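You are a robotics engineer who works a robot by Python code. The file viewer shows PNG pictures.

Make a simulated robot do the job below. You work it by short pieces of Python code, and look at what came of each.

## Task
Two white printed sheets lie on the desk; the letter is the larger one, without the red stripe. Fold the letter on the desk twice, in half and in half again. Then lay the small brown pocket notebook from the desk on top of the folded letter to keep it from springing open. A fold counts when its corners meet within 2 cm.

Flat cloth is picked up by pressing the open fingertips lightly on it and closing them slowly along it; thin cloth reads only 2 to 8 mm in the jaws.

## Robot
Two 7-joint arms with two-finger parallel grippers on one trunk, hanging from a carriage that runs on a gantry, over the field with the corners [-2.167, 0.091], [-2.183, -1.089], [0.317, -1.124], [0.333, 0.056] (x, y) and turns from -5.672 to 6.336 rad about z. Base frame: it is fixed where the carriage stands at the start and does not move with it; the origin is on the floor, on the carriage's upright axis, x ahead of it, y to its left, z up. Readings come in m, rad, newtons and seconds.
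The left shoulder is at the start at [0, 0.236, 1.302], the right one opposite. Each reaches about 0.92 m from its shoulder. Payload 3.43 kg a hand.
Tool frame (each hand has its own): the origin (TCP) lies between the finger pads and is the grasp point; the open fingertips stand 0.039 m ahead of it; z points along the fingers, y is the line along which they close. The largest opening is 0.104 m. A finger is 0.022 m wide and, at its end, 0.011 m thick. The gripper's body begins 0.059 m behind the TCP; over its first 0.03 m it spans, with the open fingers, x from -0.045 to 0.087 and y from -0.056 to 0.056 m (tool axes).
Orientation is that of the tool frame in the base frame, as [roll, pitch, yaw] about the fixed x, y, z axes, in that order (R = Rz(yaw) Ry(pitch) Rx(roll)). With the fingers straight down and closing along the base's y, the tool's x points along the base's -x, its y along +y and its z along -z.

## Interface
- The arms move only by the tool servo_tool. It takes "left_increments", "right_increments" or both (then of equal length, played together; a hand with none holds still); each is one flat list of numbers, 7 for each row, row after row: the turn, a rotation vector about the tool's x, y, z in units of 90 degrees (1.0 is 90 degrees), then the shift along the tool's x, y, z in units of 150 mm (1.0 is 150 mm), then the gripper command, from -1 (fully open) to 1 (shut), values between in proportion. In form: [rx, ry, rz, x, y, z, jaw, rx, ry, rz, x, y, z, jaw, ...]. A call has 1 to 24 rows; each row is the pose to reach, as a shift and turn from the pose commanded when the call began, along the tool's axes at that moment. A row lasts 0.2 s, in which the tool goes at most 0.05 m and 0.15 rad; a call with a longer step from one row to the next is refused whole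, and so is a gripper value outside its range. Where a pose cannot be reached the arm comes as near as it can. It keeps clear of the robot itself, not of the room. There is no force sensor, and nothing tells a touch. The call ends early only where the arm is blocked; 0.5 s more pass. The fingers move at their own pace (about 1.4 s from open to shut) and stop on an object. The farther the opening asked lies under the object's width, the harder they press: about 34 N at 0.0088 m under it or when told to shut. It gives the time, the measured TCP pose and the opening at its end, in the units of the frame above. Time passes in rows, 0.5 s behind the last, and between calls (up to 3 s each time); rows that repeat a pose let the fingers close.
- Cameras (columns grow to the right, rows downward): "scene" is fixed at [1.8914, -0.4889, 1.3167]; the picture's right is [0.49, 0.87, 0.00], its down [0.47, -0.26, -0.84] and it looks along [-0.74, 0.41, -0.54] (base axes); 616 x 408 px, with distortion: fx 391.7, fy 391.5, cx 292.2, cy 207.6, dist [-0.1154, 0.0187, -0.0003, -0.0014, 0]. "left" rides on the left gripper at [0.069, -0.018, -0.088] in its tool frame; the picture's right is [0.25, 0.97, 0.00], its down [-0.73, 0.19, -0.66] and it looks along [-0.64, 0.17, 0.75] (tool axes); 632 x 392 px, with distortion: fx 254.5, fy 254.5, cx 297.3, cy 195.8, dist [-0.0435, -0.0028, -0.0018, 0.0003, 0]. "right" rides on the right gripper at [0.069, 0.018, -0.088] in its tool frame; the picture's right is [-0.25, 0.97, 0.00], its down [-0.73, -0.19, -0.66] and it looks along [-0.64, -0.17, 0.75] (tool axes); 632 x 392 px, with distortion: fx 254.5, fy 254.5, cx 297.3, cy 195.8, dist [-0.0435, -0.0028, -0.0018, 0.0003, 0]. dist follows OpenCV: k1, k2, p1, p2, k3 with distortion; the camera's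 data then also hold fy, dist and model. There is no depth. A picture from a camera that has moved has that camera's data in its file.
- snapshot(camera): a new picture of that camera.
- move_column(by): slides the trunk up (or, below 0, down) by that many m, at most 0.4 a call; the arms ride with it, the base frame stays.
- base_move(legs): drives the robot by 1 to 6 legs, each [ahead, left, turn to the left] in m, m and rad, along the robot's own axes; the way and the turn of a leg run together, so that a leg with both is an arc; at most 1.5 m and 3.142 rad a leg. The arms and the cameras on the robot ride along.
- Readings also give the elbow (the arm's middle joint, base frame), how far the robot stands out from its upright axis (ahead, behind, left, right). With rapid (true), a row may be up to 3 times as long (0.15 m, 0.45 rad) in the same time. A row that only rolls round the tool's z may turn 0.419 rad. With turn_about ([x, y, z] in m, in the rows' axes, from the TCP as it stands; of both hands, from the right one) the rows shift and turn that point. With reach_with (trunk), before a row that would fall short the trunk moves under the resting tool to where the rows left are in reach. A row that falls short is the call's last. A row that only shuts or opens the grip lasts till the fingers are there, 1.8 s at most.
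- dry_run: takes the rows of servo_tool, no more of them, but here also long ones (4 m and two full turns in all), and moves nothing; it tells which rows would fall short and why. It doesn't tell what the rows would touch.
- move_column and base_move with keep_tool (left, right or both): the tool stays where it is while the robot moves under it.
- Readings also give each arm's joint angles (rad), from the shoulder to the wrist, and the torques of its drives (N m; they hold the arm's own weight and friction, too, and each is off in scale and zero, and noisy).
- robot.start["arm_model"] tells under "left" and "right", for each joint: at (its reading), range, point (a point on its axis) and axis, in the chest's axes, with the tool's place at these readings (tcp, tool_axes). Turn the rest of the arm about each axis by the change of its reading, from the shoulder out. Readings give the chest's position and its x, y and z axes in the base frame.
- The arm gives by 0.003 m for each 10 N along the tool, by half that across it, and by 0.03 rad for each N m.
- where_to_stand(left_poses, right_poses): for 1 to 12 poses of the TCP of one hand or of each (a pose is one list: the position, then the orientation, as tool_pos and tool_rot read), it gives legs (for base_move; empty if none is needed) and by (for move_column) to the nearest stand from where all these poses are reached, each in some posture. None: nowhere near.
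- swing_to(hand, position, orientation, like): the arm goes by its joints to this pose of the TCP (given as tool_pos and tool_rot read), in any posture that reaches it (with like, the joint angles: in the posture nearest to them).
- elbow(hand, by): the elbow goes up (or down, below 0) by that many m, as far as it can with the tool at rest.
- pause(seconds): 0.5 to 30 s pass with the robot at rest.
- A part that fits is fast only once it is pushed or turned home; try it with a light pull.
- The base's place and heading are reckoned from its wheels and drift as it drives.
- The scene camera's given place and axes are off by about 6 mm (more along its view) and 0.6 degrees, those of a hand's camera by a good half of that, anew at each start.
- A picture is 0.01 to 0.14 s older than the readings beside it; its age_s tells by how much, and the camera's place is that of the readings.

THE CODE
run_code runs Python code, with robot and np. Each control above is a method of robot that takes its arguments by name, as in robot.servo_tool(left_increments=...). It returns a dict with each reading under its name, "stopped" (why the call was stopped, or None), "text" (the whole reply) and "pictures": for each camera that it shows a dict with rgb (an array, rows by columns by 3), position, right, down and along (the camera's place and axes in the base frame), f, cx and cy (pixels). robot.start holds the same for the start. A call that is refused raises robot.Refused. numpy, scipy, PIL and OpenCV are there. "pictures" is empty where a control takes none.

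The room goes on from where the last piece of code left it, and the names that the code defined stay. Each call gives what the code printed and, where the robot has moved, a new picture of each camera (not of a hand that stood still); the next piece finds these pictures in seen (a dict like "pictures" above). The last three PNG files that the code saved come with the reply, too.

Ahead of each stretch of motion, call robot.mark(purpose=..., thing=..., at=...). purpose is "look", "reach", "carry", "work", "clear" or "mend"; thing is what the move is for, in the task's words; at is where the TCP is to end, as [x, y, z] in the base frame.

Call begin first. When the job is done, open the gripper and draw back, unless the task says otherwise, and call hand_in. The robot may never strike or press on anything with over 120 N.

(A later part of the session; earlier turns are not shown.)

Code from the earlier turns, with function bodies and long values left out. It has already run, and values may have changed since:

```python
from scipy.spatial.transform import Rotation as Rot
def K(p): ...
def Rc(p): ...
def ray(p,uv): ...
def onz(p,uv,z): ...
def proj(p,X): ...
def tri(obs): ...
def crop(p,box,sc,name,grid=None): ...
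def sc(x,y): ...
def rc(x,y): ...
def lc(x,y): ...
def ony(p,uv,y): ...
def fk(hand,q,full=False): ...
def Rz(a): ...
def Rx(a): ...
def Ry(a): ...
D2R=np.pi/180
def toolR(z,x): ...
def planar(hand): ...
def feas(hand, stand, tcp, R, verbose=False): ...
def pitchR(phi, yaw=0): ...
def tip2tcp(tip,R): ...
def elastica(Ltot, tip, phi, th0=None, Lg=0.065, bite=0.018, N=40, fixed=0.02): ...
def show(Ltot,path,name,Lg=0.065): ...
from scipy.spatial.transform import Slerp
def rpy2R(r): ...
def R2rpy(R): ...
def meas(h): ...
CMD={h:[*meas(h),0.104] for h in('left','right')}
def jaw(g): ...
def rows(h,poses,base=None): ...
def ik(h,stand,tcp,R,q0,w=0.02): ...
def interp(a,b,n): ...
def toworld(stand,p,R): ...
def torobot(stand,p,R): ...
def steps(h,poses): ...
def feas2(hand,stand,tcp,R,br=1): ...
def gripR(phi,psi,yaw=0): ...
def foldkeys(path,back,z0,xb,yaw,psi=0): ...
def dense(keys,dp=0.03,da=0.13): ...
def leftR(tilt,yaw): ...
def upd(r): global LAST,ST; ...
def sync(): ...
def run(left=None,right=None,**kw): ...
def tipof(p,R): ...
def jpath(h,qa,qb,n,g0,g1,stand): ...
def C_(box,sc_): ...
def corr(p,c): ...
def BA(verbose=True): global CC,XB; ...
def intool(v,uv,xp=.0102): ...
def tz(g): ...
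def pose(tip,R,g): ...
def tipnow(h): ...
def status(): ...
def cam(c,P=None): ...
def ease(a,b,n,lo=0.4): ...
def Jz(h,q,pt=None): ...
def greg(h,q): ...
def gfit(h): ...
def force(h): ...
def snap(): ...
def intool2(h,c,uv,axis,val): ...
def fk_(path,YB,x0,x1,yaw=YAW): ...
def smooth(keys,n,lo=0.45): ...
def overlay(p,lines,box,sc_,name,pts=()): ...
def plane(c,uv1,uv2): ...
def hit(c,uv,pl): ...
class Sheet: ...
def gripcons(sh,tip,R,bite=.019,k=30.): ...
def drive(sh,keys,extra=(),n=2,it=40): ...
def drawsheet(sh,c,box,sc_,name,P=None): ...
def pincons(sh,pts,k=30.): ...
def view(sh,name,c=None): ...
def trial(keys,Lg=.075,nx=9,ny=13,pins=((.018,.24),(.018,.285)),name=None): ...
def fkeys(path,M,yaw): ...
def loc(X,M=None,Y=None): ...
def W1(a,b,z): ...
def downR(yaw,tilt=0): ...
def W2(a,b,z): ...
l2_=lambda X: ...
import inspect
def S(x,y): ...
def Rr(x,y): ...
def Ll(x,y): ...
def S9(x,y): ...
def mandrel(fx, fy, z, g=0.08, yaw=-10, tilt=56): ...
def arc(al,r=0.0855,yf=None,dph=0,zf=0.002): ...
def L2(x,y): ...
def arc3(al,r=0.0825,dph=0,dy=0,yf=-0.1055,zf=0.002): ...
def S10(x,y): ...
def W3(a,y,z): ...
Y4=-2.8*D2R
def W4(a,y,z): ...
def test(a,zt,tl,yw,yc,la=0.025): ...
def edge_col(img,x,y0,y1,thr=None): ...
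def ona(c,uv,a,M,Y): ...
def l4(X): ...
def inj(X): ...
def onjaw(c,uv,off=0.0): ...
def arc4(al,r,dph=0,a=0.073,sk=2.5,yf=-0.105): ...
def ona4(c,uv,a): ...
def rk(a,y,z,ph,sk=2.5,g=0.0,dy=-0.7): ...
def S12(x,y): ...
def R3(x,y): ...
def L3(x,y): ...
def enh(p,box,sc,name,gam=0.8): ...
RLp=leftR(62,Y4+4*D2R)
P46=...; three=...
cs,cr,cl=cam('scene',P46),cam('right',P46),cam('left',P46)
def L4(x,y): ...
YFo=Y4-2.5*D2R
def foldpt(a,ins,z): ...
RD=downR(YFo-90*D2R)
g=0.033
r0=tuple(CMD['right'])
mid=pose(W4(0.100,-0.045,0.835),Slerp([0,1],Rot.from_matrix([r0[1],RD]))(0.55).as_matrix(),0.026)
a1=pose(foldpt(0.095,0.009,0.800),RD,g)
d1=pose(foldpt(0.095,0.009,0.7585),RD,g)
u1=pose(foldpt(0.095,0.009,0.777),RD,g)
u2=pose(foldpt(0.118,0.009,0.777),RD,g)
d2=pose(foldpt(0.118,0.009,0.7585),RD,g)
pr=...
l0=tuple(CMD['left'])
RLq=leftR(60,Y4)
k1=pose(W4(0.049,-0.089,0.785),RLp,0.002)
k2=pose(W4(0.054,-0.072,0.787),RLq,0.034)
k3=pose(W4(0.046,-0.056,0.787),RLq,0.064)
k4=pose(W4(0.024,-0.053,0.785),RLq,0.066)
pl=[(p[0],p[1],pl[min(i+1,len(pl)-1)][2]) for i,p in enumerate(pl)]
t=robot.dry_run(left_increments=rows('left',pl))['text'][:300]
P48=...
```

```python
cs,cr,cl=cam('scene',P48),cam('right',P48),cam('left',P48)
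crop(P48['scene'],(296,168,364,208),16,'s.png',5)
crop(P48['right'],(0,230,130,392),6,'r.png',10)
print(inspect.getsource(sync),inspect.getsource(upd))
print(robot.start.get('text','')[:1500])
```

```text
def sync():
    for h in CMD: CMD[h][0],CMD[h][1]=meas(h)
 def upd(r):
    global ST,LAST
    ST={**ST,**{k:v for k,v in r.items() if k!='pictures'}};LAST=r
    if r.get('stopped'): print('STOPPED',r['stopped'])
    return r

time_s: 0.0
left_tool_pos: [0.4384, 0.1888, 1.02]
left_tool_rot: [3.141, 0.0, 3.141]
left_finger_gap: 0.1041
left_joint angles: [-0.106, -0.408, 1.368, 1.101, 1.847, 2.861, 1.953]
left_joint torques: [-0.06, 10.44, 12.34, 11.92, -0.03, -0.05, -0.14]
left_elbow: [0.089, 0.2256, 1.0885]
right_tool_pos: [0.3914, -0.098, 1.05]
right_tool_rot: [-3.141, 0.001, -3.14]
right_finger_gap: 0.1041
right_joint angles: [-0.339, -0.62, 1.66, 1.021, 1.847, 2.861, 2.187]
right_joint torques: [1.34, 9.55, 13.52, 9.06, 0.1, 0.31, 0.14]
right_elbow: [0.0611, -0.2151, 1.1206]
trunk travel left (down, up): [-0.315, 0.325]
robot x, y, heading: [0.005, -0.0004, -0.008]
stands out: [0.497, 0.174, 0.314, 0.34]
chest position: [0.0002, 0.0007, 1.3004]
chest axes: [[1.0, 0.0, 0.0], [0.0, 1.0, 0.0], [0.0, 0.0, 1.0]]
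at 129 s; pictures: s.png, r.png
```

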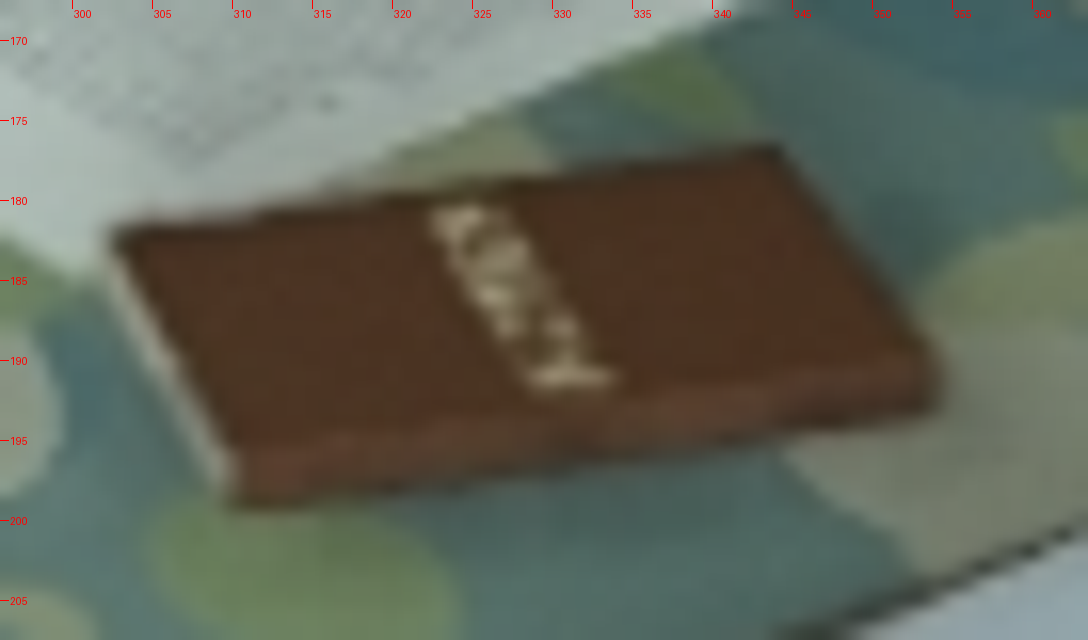

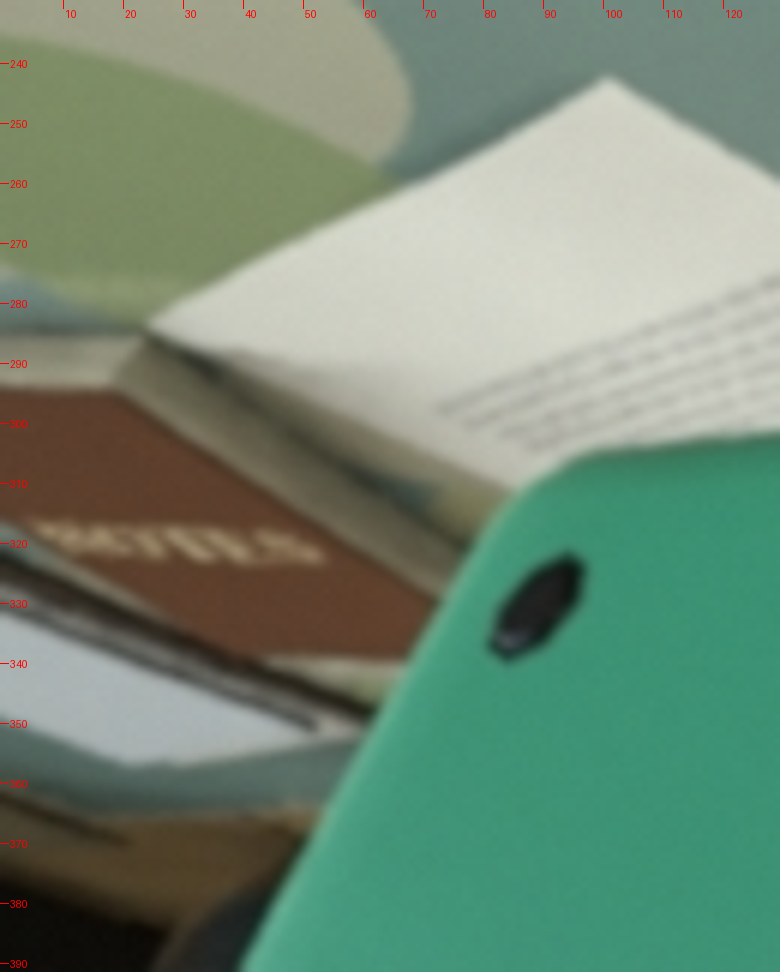

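```python
def S16(x,y): return (296+x/16-.5,168+y/16-.5)
def R6(x,y): return (x/6-.5,230+y/6-.5)
print(tri([(cs,S16(110,235)),(cr,R6(116,390))]),tri([(cs,S16(930,345)),(cr,R6(240,660))]))
for z in (0.765,0.768):
    Cn=np.array([onz(cs,S16(*uv),z) for uv in [(110,235),(778,145),(932,347),(235,445)]]);print(z,Cn.round(4),np.linalg.norm(np.roll(Cn,-1,0)-Cn,axis=1).round(4),Cn.mean(0).round(4),np.degrees(np.arctan2(*(Cn[1]+Cn[2]-Cn[0]-Cn[3])[1::-1])))
print('bottom',onz(cs,S16(232,511),0.752),onz(cs,S16(938,410),0.752),onz(cr,R6(148,335),0.752))
print('small sheet',onz(cr,R6(143,327),0.753),onz(cr,R6(610,76),0.753))
NB=np.array([1.092,0.083,0]);YN=75*D2R
gp=pose([NB[0],NB[1],0.754],downR(YN),0.08);hv=pose([NB[0],NB[1],0.83],downR(YN),0.1)
lp=CMD['left'];plc=pose(W4(0.075,-0.04,0.770),downR(Y4),0.08)
for st in [(0.27,0.036,0.77),(0.325,0.036,0.77),(0.325,0.05,0.77),(0.325,0.05,0.9),(0.325,0.036,0.9),(0.325,0.036,1.0),(0.32,0.0,1.13),(0.325,0.036,1.1)]:
    o=[]
    for zc in (1.366,1.33,1.30):
        s4=st+(zc,);o.append([round(float(feas2(h,s4,p[0],p[1])[0]),2) for h,p in (('right',gp),('right',hv),('right',plc),('right',CMD['right']),('left',lp))])
    print(st,o)
print(robot.where_to_stand(left_poses=[list(map(float,lp[0]))+list(map(float,R2rpy(lp[1])))],right_poses=[list(map(float,p[0]))+list(map(float,R2rpy(p[1]))) for p in (gp,hv,plc)])['text'])
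```

```text
(array([1.037 , 0.0313, 0.762 ]), [0.0001, 0.0001]) (array([1.1482, 0.1308, 0.7648]), [0.0009, 0.0009])
0.765 [[1.0416 0.0285 0.765 ]
 [1.0741 0.1528 0.765 ]
 [1.1481 0.1319 0.765 ]
 [1.1153 0.009  0.765 ]] [0.1285 0.0769 0.1272 0.0762] [1.0948 0.0806 0.765 ] 75.22268494367572
0.768 [[1.0463 0.0257 0.768 ]
 [1.0785 0.1493 0.768 ]
 [1.1521 0.1285 0.768 ]
 [1.1195 0.0062 0.768 ]] [0.1278 0.0765 0.1265 0.0758] [1.0991 0.0774 0.768 ] 75.22268494367574
bottom [1.1153 0.0086 0.752 ] [1.1488 0.1339 0.752 ] [1.036  0.0295 0.752 ]
small sheet [1.0312 0.0263 0.753 ] [0.8842 0.001  0.753 ]
(0.27, 0.036, 0.77) [[-1.02, -1.02, 0.34, 0.28, 0.55], [-1.02, -1.01, 0.4, 0.36, 0.55], [-1.02, -1.01, 0.47, 0.43, 0.55]]
(0.325, 0.036, 0.77) [[-1.01, 0.21, 0.31, 0.26, 0.45], [-1.01, 0.28, 0.36, 0.31, 0.45], [0.15, 0.36, 0.35, 0.36, 0.45]]
(0.325, 0.05, 0.77) [[-1.01, 0.21, 0.28, 0.26, 0.41], [-1.01, 0.31, 0.34, 0.31, 0.41], [0.19, 0.36, 0.34, 0.36, 0.41]]
(0.325, 0.05, 0.9) [[-1.01, 0.28, 0.26, 0.23, 0.38], [0.19, 0.36, 0.26, 0.28, 0.38], [0.26, 0.43, 0.28, 0.32, 0.38]]
(0.325, 0.036, 0.9) [[-1.01, 0.28, 0.28, 0.23, 0.42], [0.19, 0.36, 0.34, 0.31, 0.42], [0.26, 0.43, 0.25, 0.29, 0.42]]
(0.325, 0.036, 1.0) [[0.15, 0.31, 0.26, 0.23, 0.4], [0.23, 0.4, 0.31, 0.28, 0.4], [0.28, 0.47, 0.2, 0.21, 0.4]]
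(0.32, 0.0, 1.13) [[0.17, 0.34, 0.26, 0.21, 0.5], [0.23, 0.4, 0.31, 0.2, 0.41], [0.31, 0.47, 0.19, 0.23, 0.32]]
(0.325, 0.036, 1.1) [[0.19, 0.34, 0.23, 0.21, 0.38], [0.26, 0.43, 0.27, 0.26, 0.38], [0.31, 0.47, 0.11, 0.25, 0.38]]
legs: [[0.0457, -0.0457, 0.0], [0.0, 0.0, 0.524]]
by: -0.1
at 129 s; pictures: scene
```

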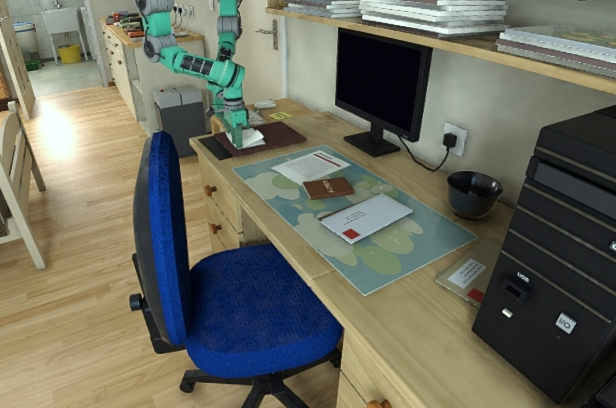

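```python
NB=np.array([1.093,0.0815,0]);YN=(75.2-180)*D2R
l0=tuple(CMD['left']);lpress=pose(W4(0.023,-0.054,0.7705),RLq,0.066)
pl=ease(l0,lpress,4)
robot.mark(purpose='work',thing='letter (crease the open end of the fold and hold it)',at=[float(v) for v in lpress[0]])
r=run(left=pl)
print(force('left'))
r0=tuple(CMD['right']);DH=0.33
k1=pose(foldpt(0.120,0.007,0.790),RD,0.036)
k2=pose([0.76,-0.055,0.845],downR(YFo-100*D2R),0.06)
k3=pose([0.945,-0.135,0.862],downR(YN-DH),0.104)
pr=smooth([r0,k1,k2,k3],11)
t=robot.dry_run(right_increments=rows('right',pr))['text'][:300];print(t,steps('right',pr))
if t.startswith('every'):
    robot.mark(purpose='reach',thing='small brown pocket notebook',at=[float(NB[0]),float(NB[1]),0.788])
    r=run(right=pr)
    status();print(force('left'))
    P49=snap();three(P49);crop(P49['left'],(110,0,490,300),3,'l.png',20);crop(P49['right'],(0,0,632,300),2,'r.png',20)
```

```text
('Fz 7.6', 'res', array([-0.98, -3.47, -4.07, -6.36,  0.73,  0.1 , -0.21]), 'Jz', array([-0.  ,  0.52,  0.59,  0.52, -0.09, -0.06, -0.  ]))
every row is in reach (np.float64(0.0372), 0.0669)
left tip [0.6047 0.0179 0.7767] err mm [ 0.8 -0.9  5.8] rot [-0.006 -0.012  0.004] gap 0.0649 
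   q [-1.325, -0.438, 0.625, 1.012, 1.833, 0.55, 1.255] tq [-0.52, 3.84, 4.61, 5.57, 0.24, -0.1, -0.24] elb [0.1021, 0.2019, 1.0679]
right tip [ 0.9455 -0.1344  0.8639] err mm [0.6 0.6 1.9] rot [-0.001  0.004 -0.001] gap 0.1038 
   q [0.775, 0.152, 0.356, 1.248, 2.367, 2.197, 1.384] tq [0.82, 15.73, 12.46, 9.82, 0.14, 0.3, 0.12] elb [0.5695, -0.1341, 1.0842]
[0.2696, 0.0358, 0.77] [0.268, 0.037, 1.3662] 132.9
('Fz 8.8', 'res', array([-0.52, -3.81, -4.77, -7.03,  0.73,  0.4 , -0.14]), 'Jz', array([-0.  ,  0.52,  0.59,  0.52, -0.1 , -0.06, -0.  ]))
at 133 s; pictures: scene, right, left, s.png, l.png, r.png
```

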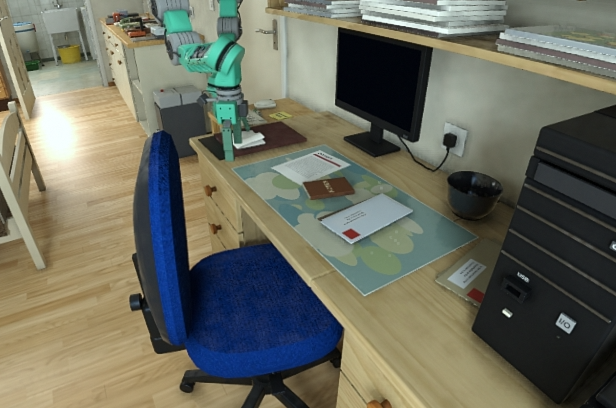

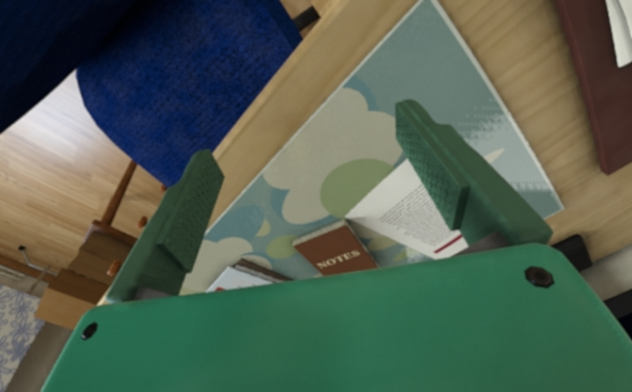

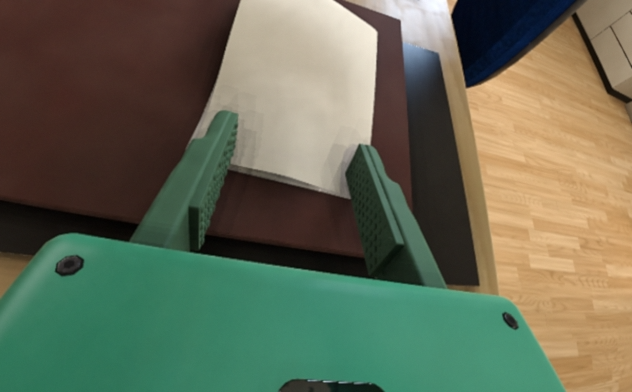

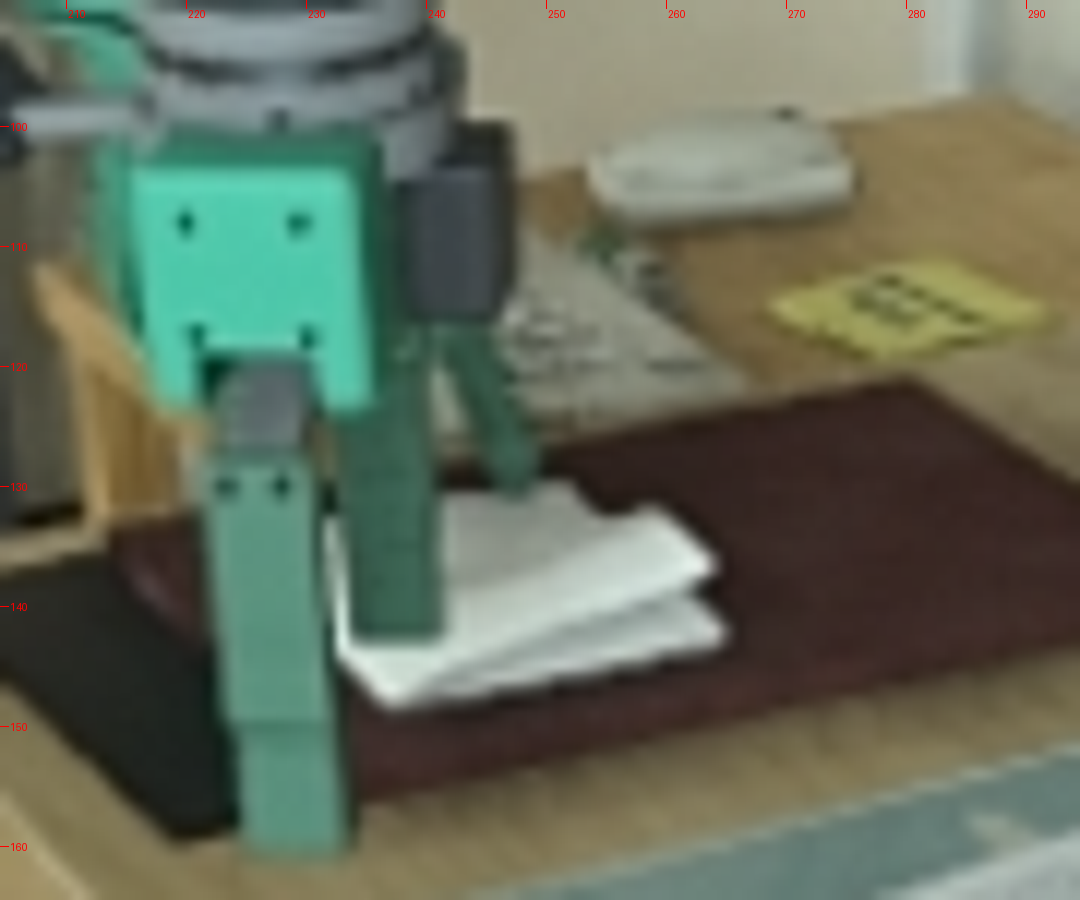

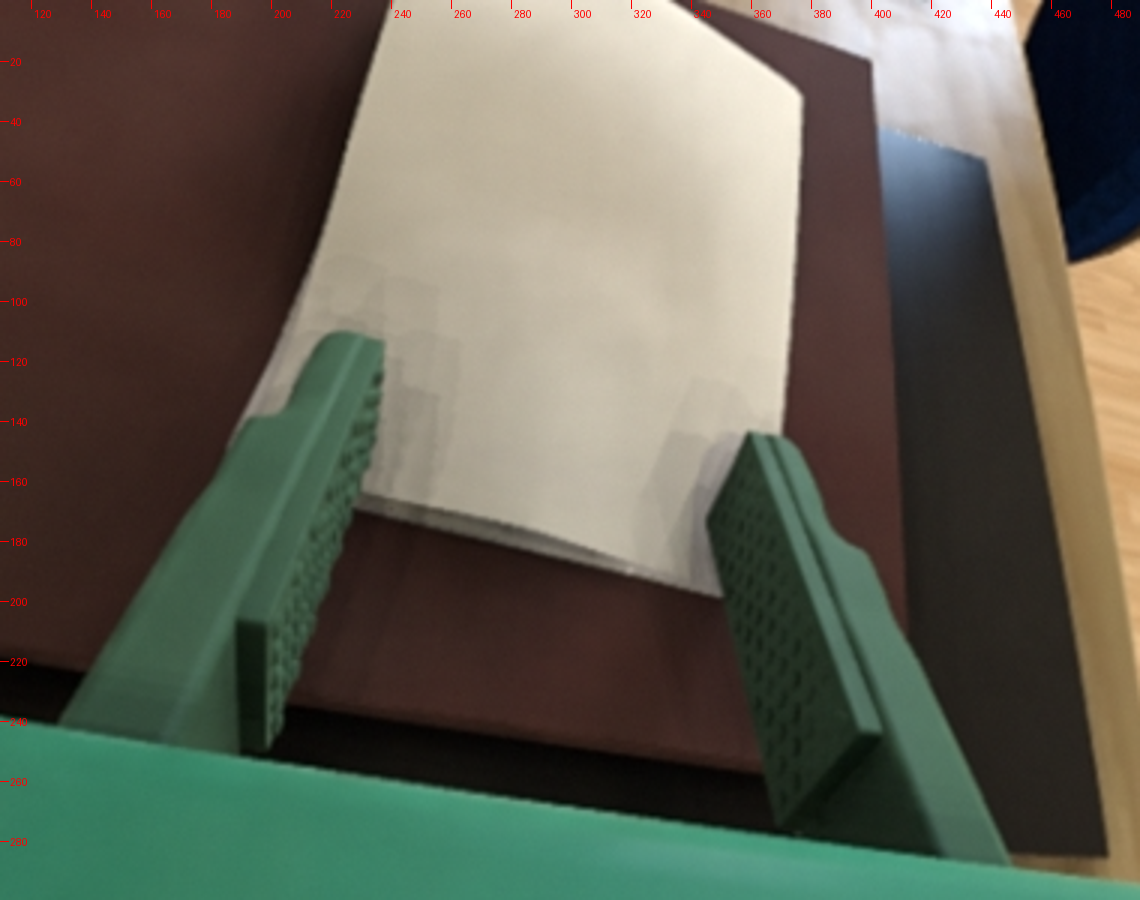

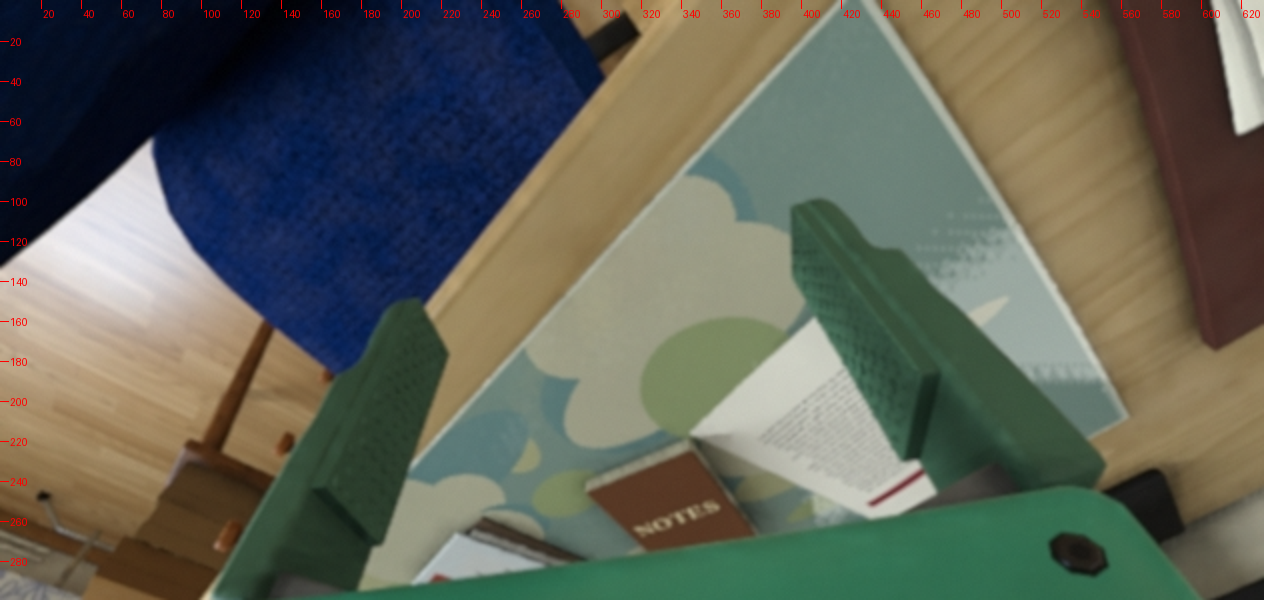

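```python
robot.mark(purpose='reach',thing='small brown pocket notebook',at=[float(NB[0]),float(NB[1]),0.788])
Lcmd=[np.array(CMD['left'][0]),np.array(CMD['left'][1]),CMD['left'][2]]
r=upd(robot.base_move(legs=[[0.029,-0.049,0.33]],keep_tool='left'))
print(r['text'][:300])
sync();CMD['left']=Lcmd
status();print(force('left'))
P50=snap();three(P50);crop(P50['left'],(110,0,490,300),3,'l.png',20);crop(P50['right'],(0,0,632,300),2,'r.png',20)
```

```text
time_s: 136.2
left_tool_pos: [0.5773, 0.0198, 0.7908]
left_tool_rot: [3.128, -1.062, -0.036]
left_finger_gap: 0.0649
left_joint angles: [-1.477, -0.59, 0.682, 1.087, 1.939, 0.36, 1.168]
left_joint torques: [0.43, 1.96, 4.14, 5.0, 0.03, 0.64, -0.23]
left_elbow: [0.0794, 0.1456, 1.0776]
right_tool_pos
left tip [0.6048 0.0184 0.7754] err mm [ 0.9 -0.3  4.4] rot [-0.007 -0.015  0.001] gap 0.0649 
   q [-1.477, -0.59, 0.682, 1.087, 1.939, 0.36, 1.168] tq [0.43, 1.96, 4.14, 5.0, 0.03, 0.64, -0.23] elb [0.0794, 0.1456, 1.0776]
right tip [1.0182 0.0911 0.8625] err mm [0. 0. 0.] rot [0. 0. 0.] gap 0.1038 
   q [0.773, 0.15, 0.356, 1.251, 2.367, 2.196, 1.386] tq [1.35, 15.68, 12.27, 9.99, 0.21, 0.26, 0.18] elb [0.6615, -0.0305, 1.084]
[0.3293, 0.0308, 1.103] [0.3246, 0.0292, 1.367] 136.2
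('Fz 10.5', 'res', array([ 0.43, -3.87, -4.67, -7.6 ,  0.35,  1.21, -0.13]), 'Jz', array([-0.  ,  0.5 ,  0.59,  0.53, -0.06, -0.07, -0.  ]))
at 136 s; pictures: scene, right, s.png, l.png, r.png
```

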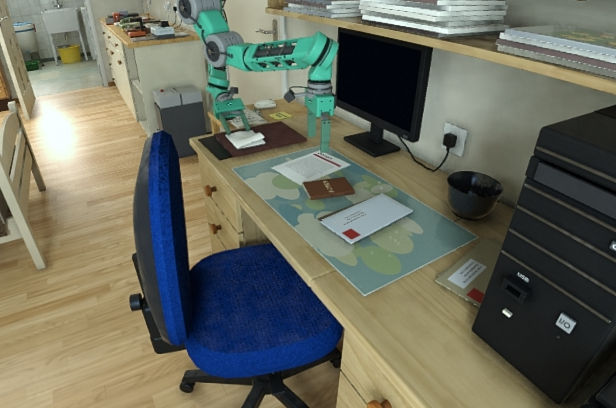

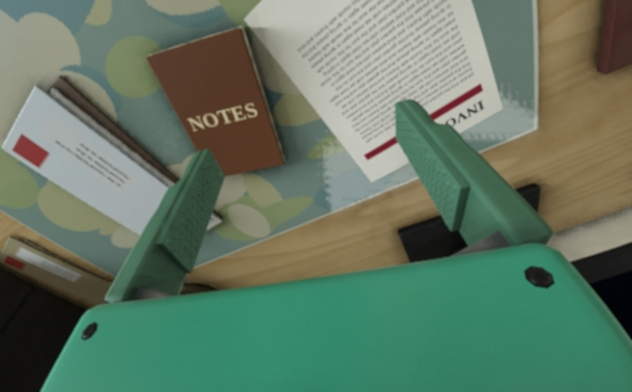

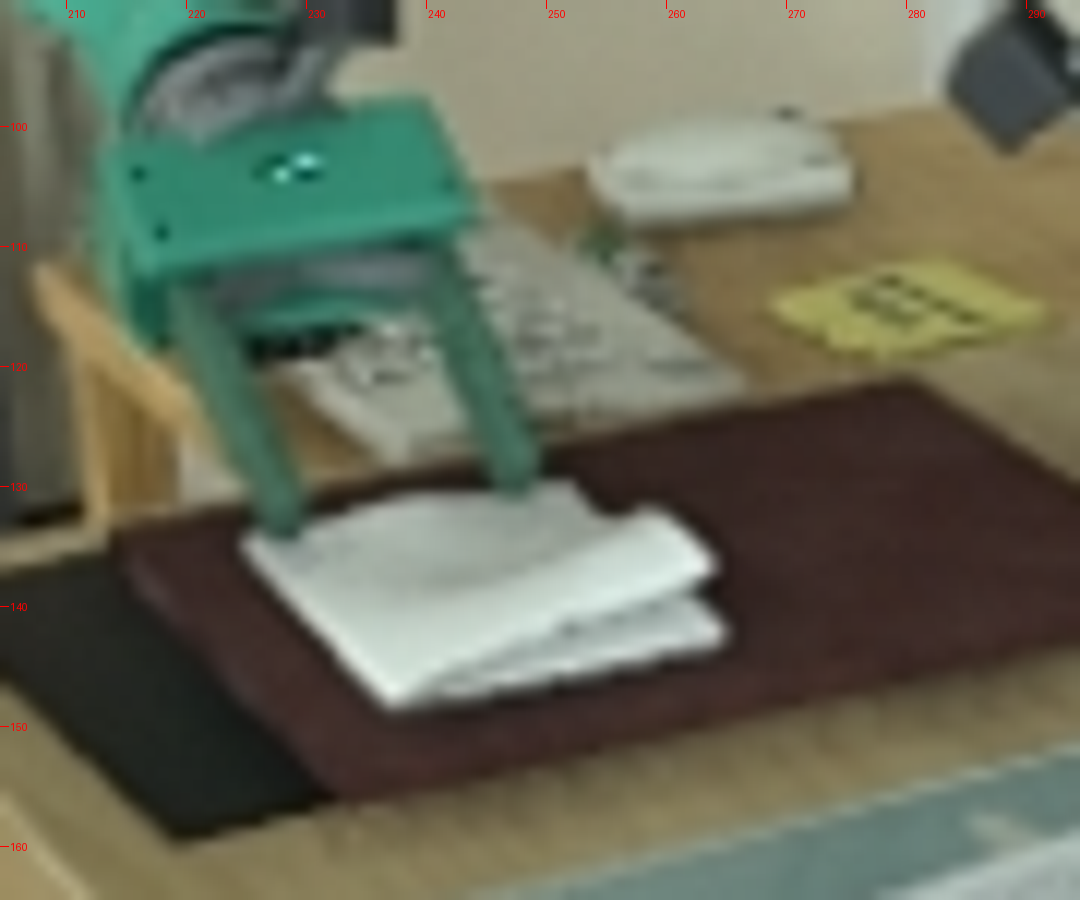

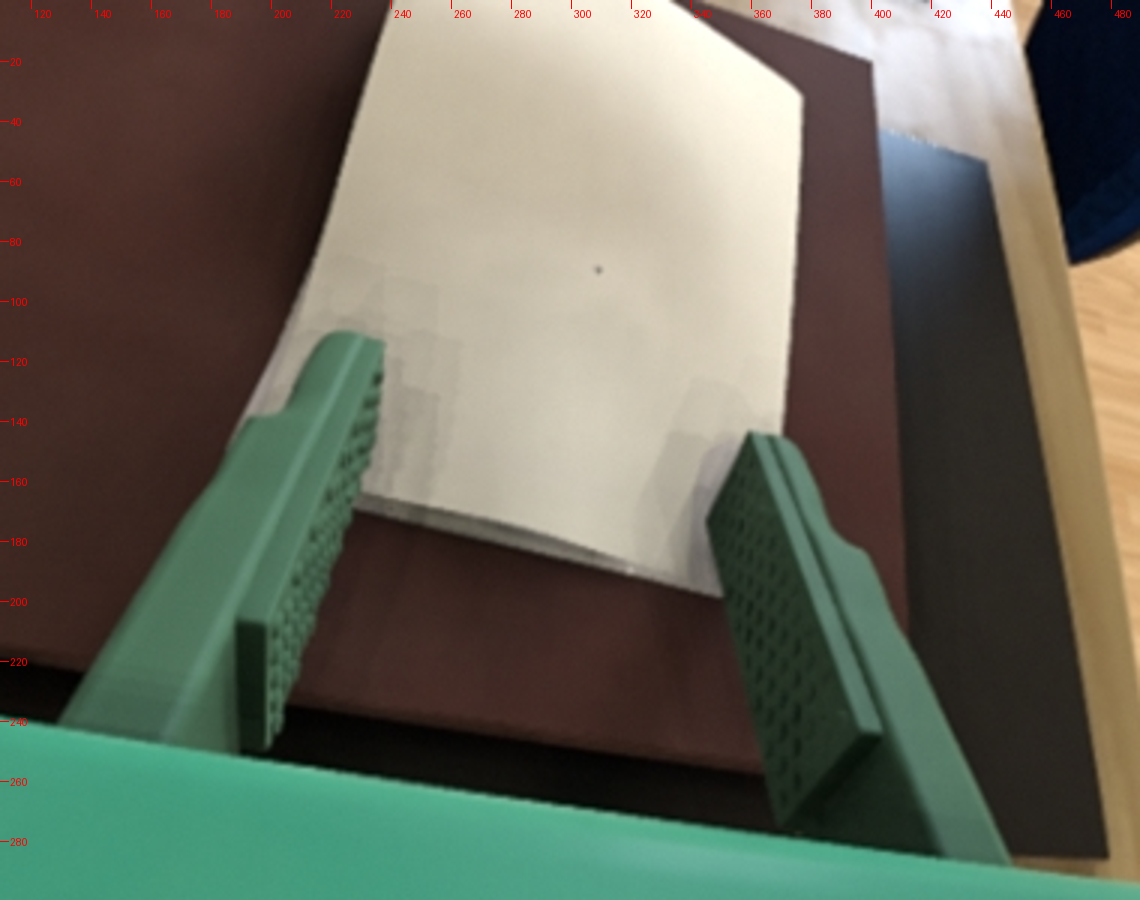

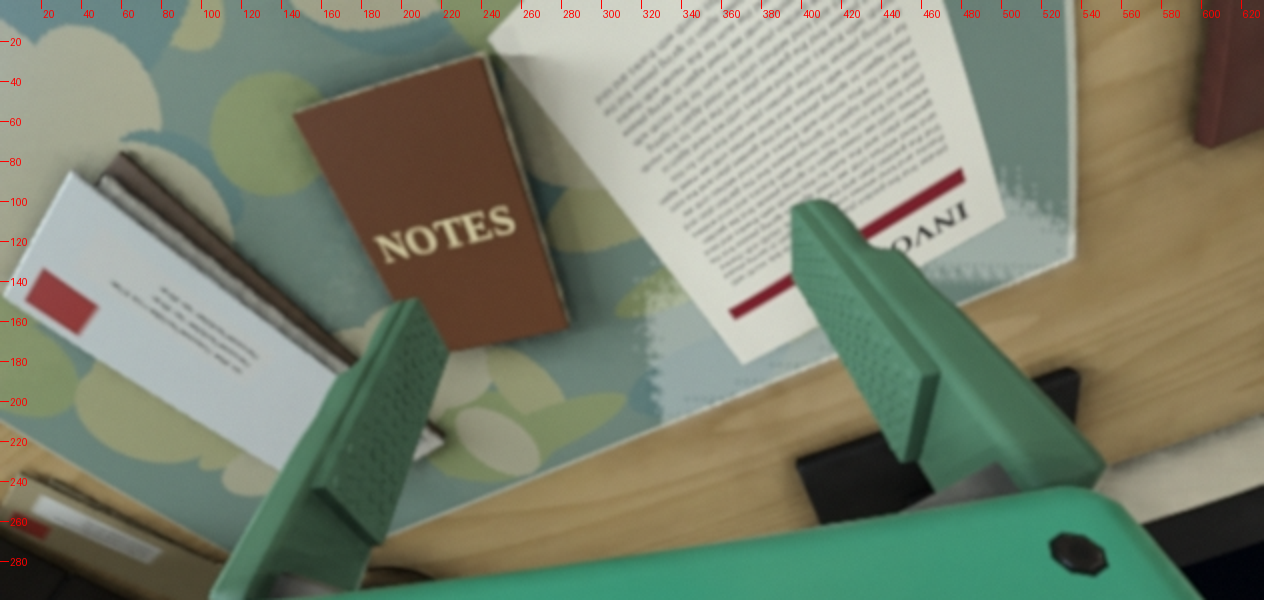

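```python
cs,cr=cam('scene',P50),cam('right',P50);cr9=cam('right',P49)
crop(P50['right'],(135,10,300,190),6,'r.png',10)
obs=dict(fl=[(cs,S16(110,235)),(cr,L2(484,56)),(cr9,L2(690,448))],bl=[(cs,S16(778,145)),(cr,L2(565,327))],fr=[(cs,S16(235,445)),(cr,L2(293,117)),(cr9,L2(586,493))])
Q={}
for n,o in obs.items(): Q[n],e=tri(o);print(n,Q[n].round(4),e)
for z in (0.763,0.766): print(z,[onz(cr,L2(*uv),z).round(4).tolist() for uv in [(484,56),(565,327),(293,117)]])
print('mat corner',tri([(cr,L2(1076,257)),(cr9,L2(1128,415))]))
print('sheet corner',tri([(cr,L2(487,41)),(cr9,L2(690,435))]),tri([(cr,L2(744,364)),(cs,(349.5,164))]))
print('envelope stack',onz(cr,L2(122,152),0.756),onz(cr,L2(355,360),0.756))
```

```text
fl [1.0368 0.0302 0.7604] [0.0019, 0.001, 0.0024]
bl [1.0732 0.1521 0.7639] [0.0014, 0.0014]
fr [1.1161 0.0073 0.7638] [0.0021, 0.0009, 0.0028]
0.763 [[1.0355, 0.0308, 0.763], [1.0729, 0.151, 0.763], [1.1165, 0.0081, 0.763]]
0.766 [[1.0349, 0.0307, 0.766], [1.0717, 0.1494, 0.766], [1.1147, 0.0084, 0.766]]
mat corner (array([0.8187, 0.2528, 0.7473]), [0.0014, 0.0014])
sheet corner (array([1.0346, 0.0272, 0.7499]), [0.0003, 0.0003]) (array([0.9983, 0.2299, 0.7543]), [0.0006, 0.0006])
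envelope stack [ 1.2002 -0.0243  0.756 ] [1.1941 0.114  0.756 ]
at 136 s; pictures: r.png
```

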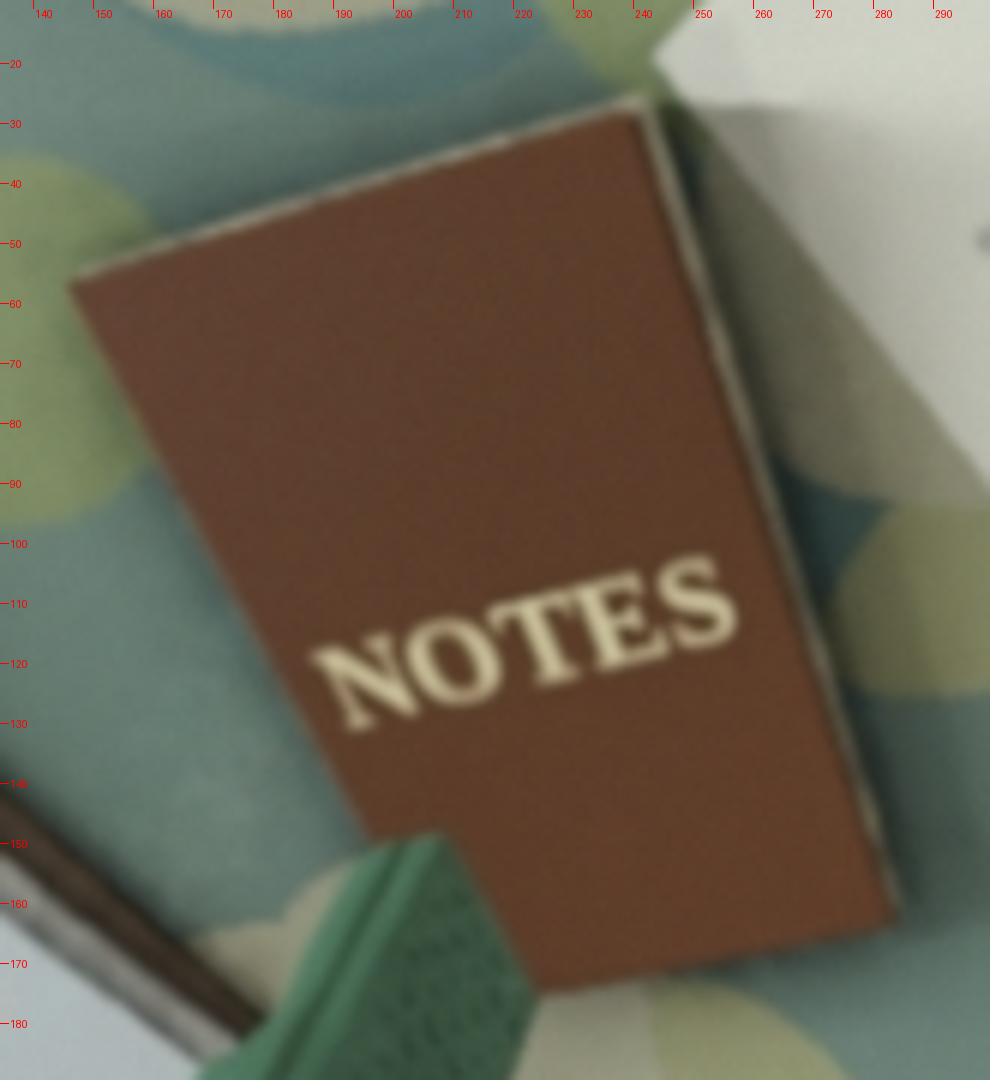

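```python
NB=np.array([1.0945,0.0797,0]);YN=(74.2-180)*D2R;RN=downR(YN)
r0=tuple(CMD['right'])
k1=pose([1.078,0.082,0.822],RN,0.102);k2=pose([NB[0],NB[1],0.775],RN,0.100)
pr=smooth([r0,k1,k2],7)
t=robot.dry_run(right_increments=rows('right',pr+[pose([NB[0],NB[1],0.753],RN,0.082)]))['text'][:300];print(t,steps('right',pr))
if t.startswith('every'):
    robot.mark(purpose='reach',thing='small brown pocket notebook',at=[float(NB[0]),float(NB[1]),0.788])
    r=run(right=pr)
    status();print(force('left'))
    P51=snap();crop(P51['scene'],(280,140,380,215),10,'s.png',10);crop(P51['right'],(100,0,540,300),3,'r.png',20)
```

```text
every row is in reach (np.float64(0.0224), 0.006)
left tip [0.6049 0.0178 0.7773] err mm [ 0.9 -0.9  6.2] rot [-0.008 -0.016  0.003] gap 0.0649 
   q [-1.477, -0.59, 0.681, 1.091, 1.937, 0.36, 1.171] tq [-0.13, 4.8, 8.08, 11.42, -0.19, -0.41, -0.18] elb [0.0813, 0.1507, 1.0749]
right tip [1.0959 0.0803 0.7751] err mm [1.5 0.7 0.2] rot [-0.001  0.002  0.001] gap 0.1002 
   q [0.833, 0.579, 0.066, 0.766, 2.625, 1.698, 1.6] tq [1.17, 21.33, 12.3, 8.9, 0.09, 0.37, 0.2] elb [0.7427, -0.0166, 1.1255]
[0.3294, 0.0307, 1.103] [0.3248, 0.0293, 1.367] 138.7
('Fz 1.9', 'res', array([-0.13, -1.04, -0.74, -1.19,  0.13,  0.16, -0.08]), 'Jz', array([-0.  ,  0.5 ,  0.59,  0.54, -0.06, -0.07, -0.  ]))
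at 139 s; pictures: scene, right, s.png, r.png
```

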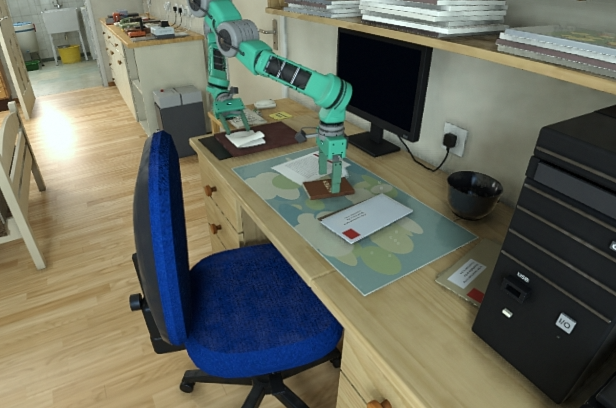

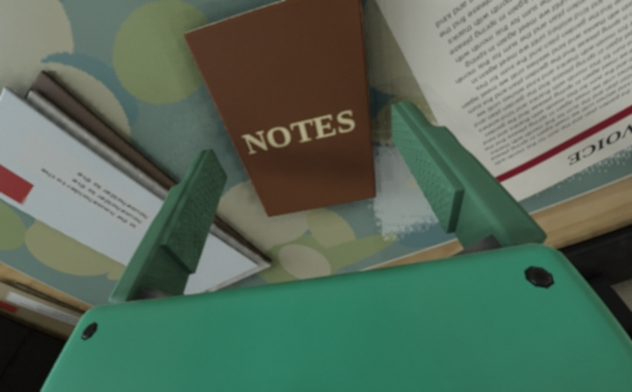

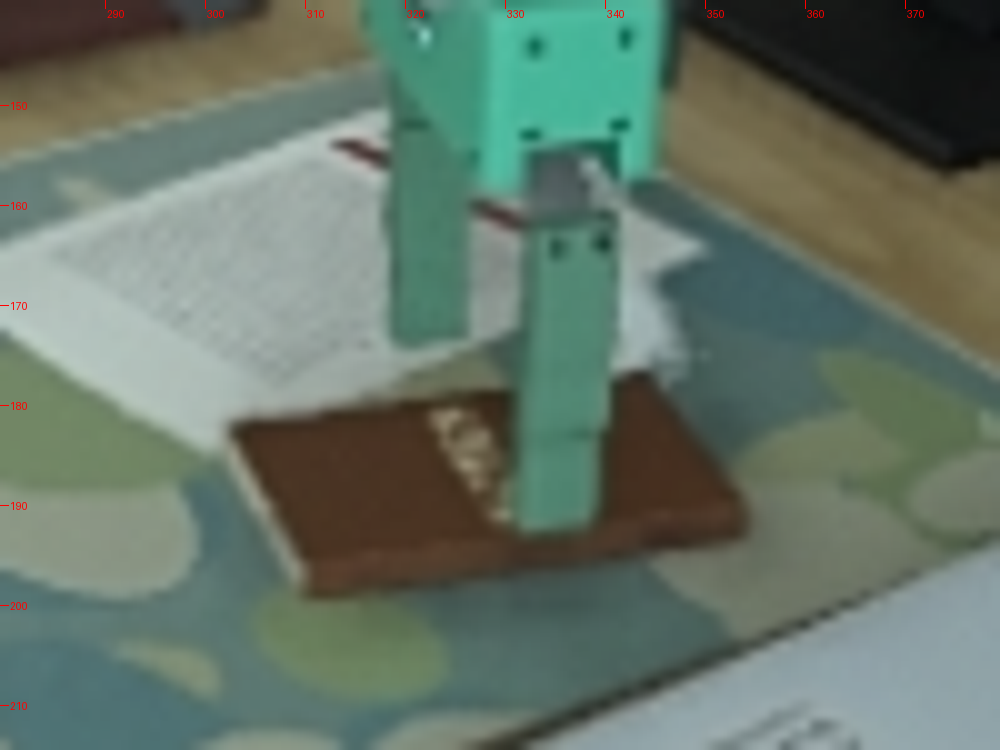

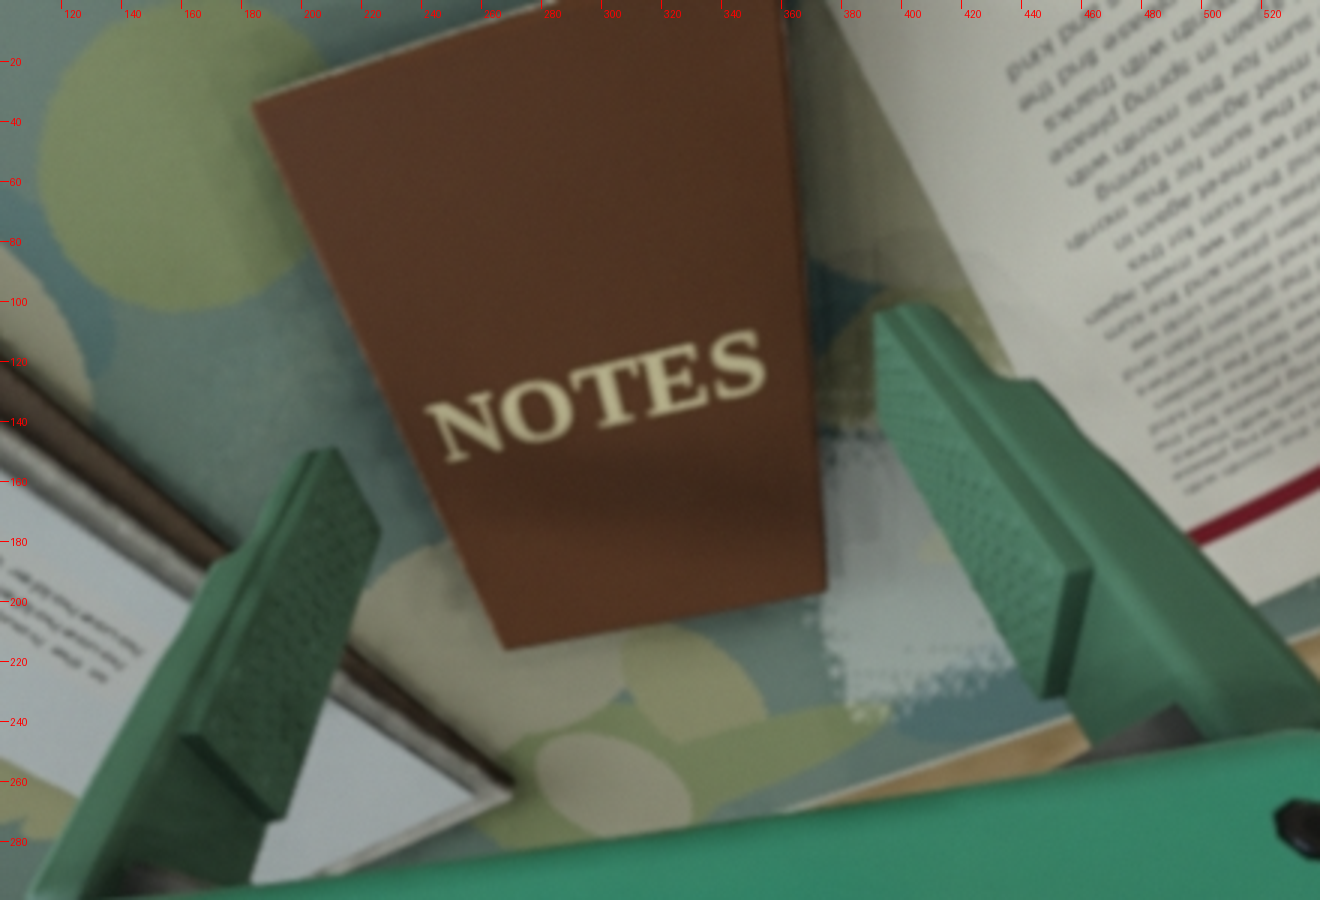

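```python
CMD['left'][0],CMD['left'][1]=meas('left')[:2]
cr1=cam('right',P51);cr0_=cam('right',P50)
def R5(x,y): return (100+x/3-.5,y/3-.5)
def R7(x,y): return (135+x/6-.5,10+y/6-.5)
pr_,Rr_=meas('right')[:2];tr=tipnow('right')
for n,o in dict(fr=[(cr1,R5(252,104)),(cr0_,R7(67,285))],br=[(cr1,R5(505,651)),(cr0_,R7(538,997))],bl=[(cr1,R5(826,589)),(cr0_,R7(897,920))]).items():
    X,e=tri(o);print(n,X.round(4),inj(X),e)
for z in (0.762,0.764): print(z,[inj(onz(cr1,R5(*uv),z)).tolist() for uv in [(252,104),(505,651),(826,589),(782,5)]])
```

```text
fr [1.1181 0.0062 0.7595] [ 65.3 -41.5  15.7] [0.0009, 0.0009]
br [1.1658 0.1501 0.7317] [-86.2 -48.4  43.2] [0.0061, 0.0061]
bl [1.0731 0.155  0.7576] [-65.7  42.2  17.5] [0.0002, 0.0002]
0.762 [[66.2, -40.7, 13.2], [-62.2, -41.9, 12.9], [-61.7, 41.4, 13.1], [57.3, 42.8, 13.3]]
0.764 [[66.3, -39.9, 11.2], [-60.3, -41.0, 10.9], [-59.8, 41.0, 11.1], [57.5, 42.4, 11.3]]
at 139 s; pictures: none, as the robot has not moved
```

```python
r0=tuple(CMD['right']);RN2=downR(YN+0.4*D2R)
off=Rr_[:,0]*0.002+Rr_[:,1]*0.0004
kd=pose([NB[0]+off[0],NB[1]+off[1],0.7515],RN2,0.093)
pr=ease(r0,kd,4);pr=[(p[0],p[1],0.093) for p in pr]+[(kd[0],kd[1],0.074)]
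robot.mark(purpose='reach',thing='small brown pocket notebook',at=[float(v) for v in kd[0]])
r=run(right=pr)
status();print(force('right'))
P52=snap();crop(P52['scene'],(280,140,380,215),10,'s.png',10);crop(P52['right'],(100,0,540,300),3,'r.png',20)
```

```text
left tip [0.6049 0.0178 0.7773] err mm [0. 0. 0.] rot [0. 0. 0.] gap 0.0649 
   q [-1.477, -0.59, 0.681, 1.091, 1.937, 0.36, 1.171] tq [0.24, 5.04, 8.17, 10.54, -0.2, -0.3, -0.13] elb [0.0813, 0.1507, 1.0749]
right tip [1.094  0.0798 0.7544] err mm [0.5 1.9 1.4] rot [-0.001  0.003  0.004] gap 0.0851 
   q [0.836, 0.641, 0.009, 0.681, 2.669, 1.588, 1.635] tq [0.93, 22.18, 12.52, 8.28, 0.07, 0.34, 0.16] elb [0.7538, -0.0171, 1.1322]
[0.3294, 0.0307, 1.103] [0.3247, 0.0292, 1.367] 140.7
('Fz -1.3', 'res', array([ 0.93,  2.02,  0.01, -0.73, -0.03,  0.05, -0.  ]), 'Jz', array([-0.  ,  0.58,  0.48,  0.36, -0.  , -0.  ,  0.  ]))
at 141 s; pictures: scene, right, s.png, r.png
```

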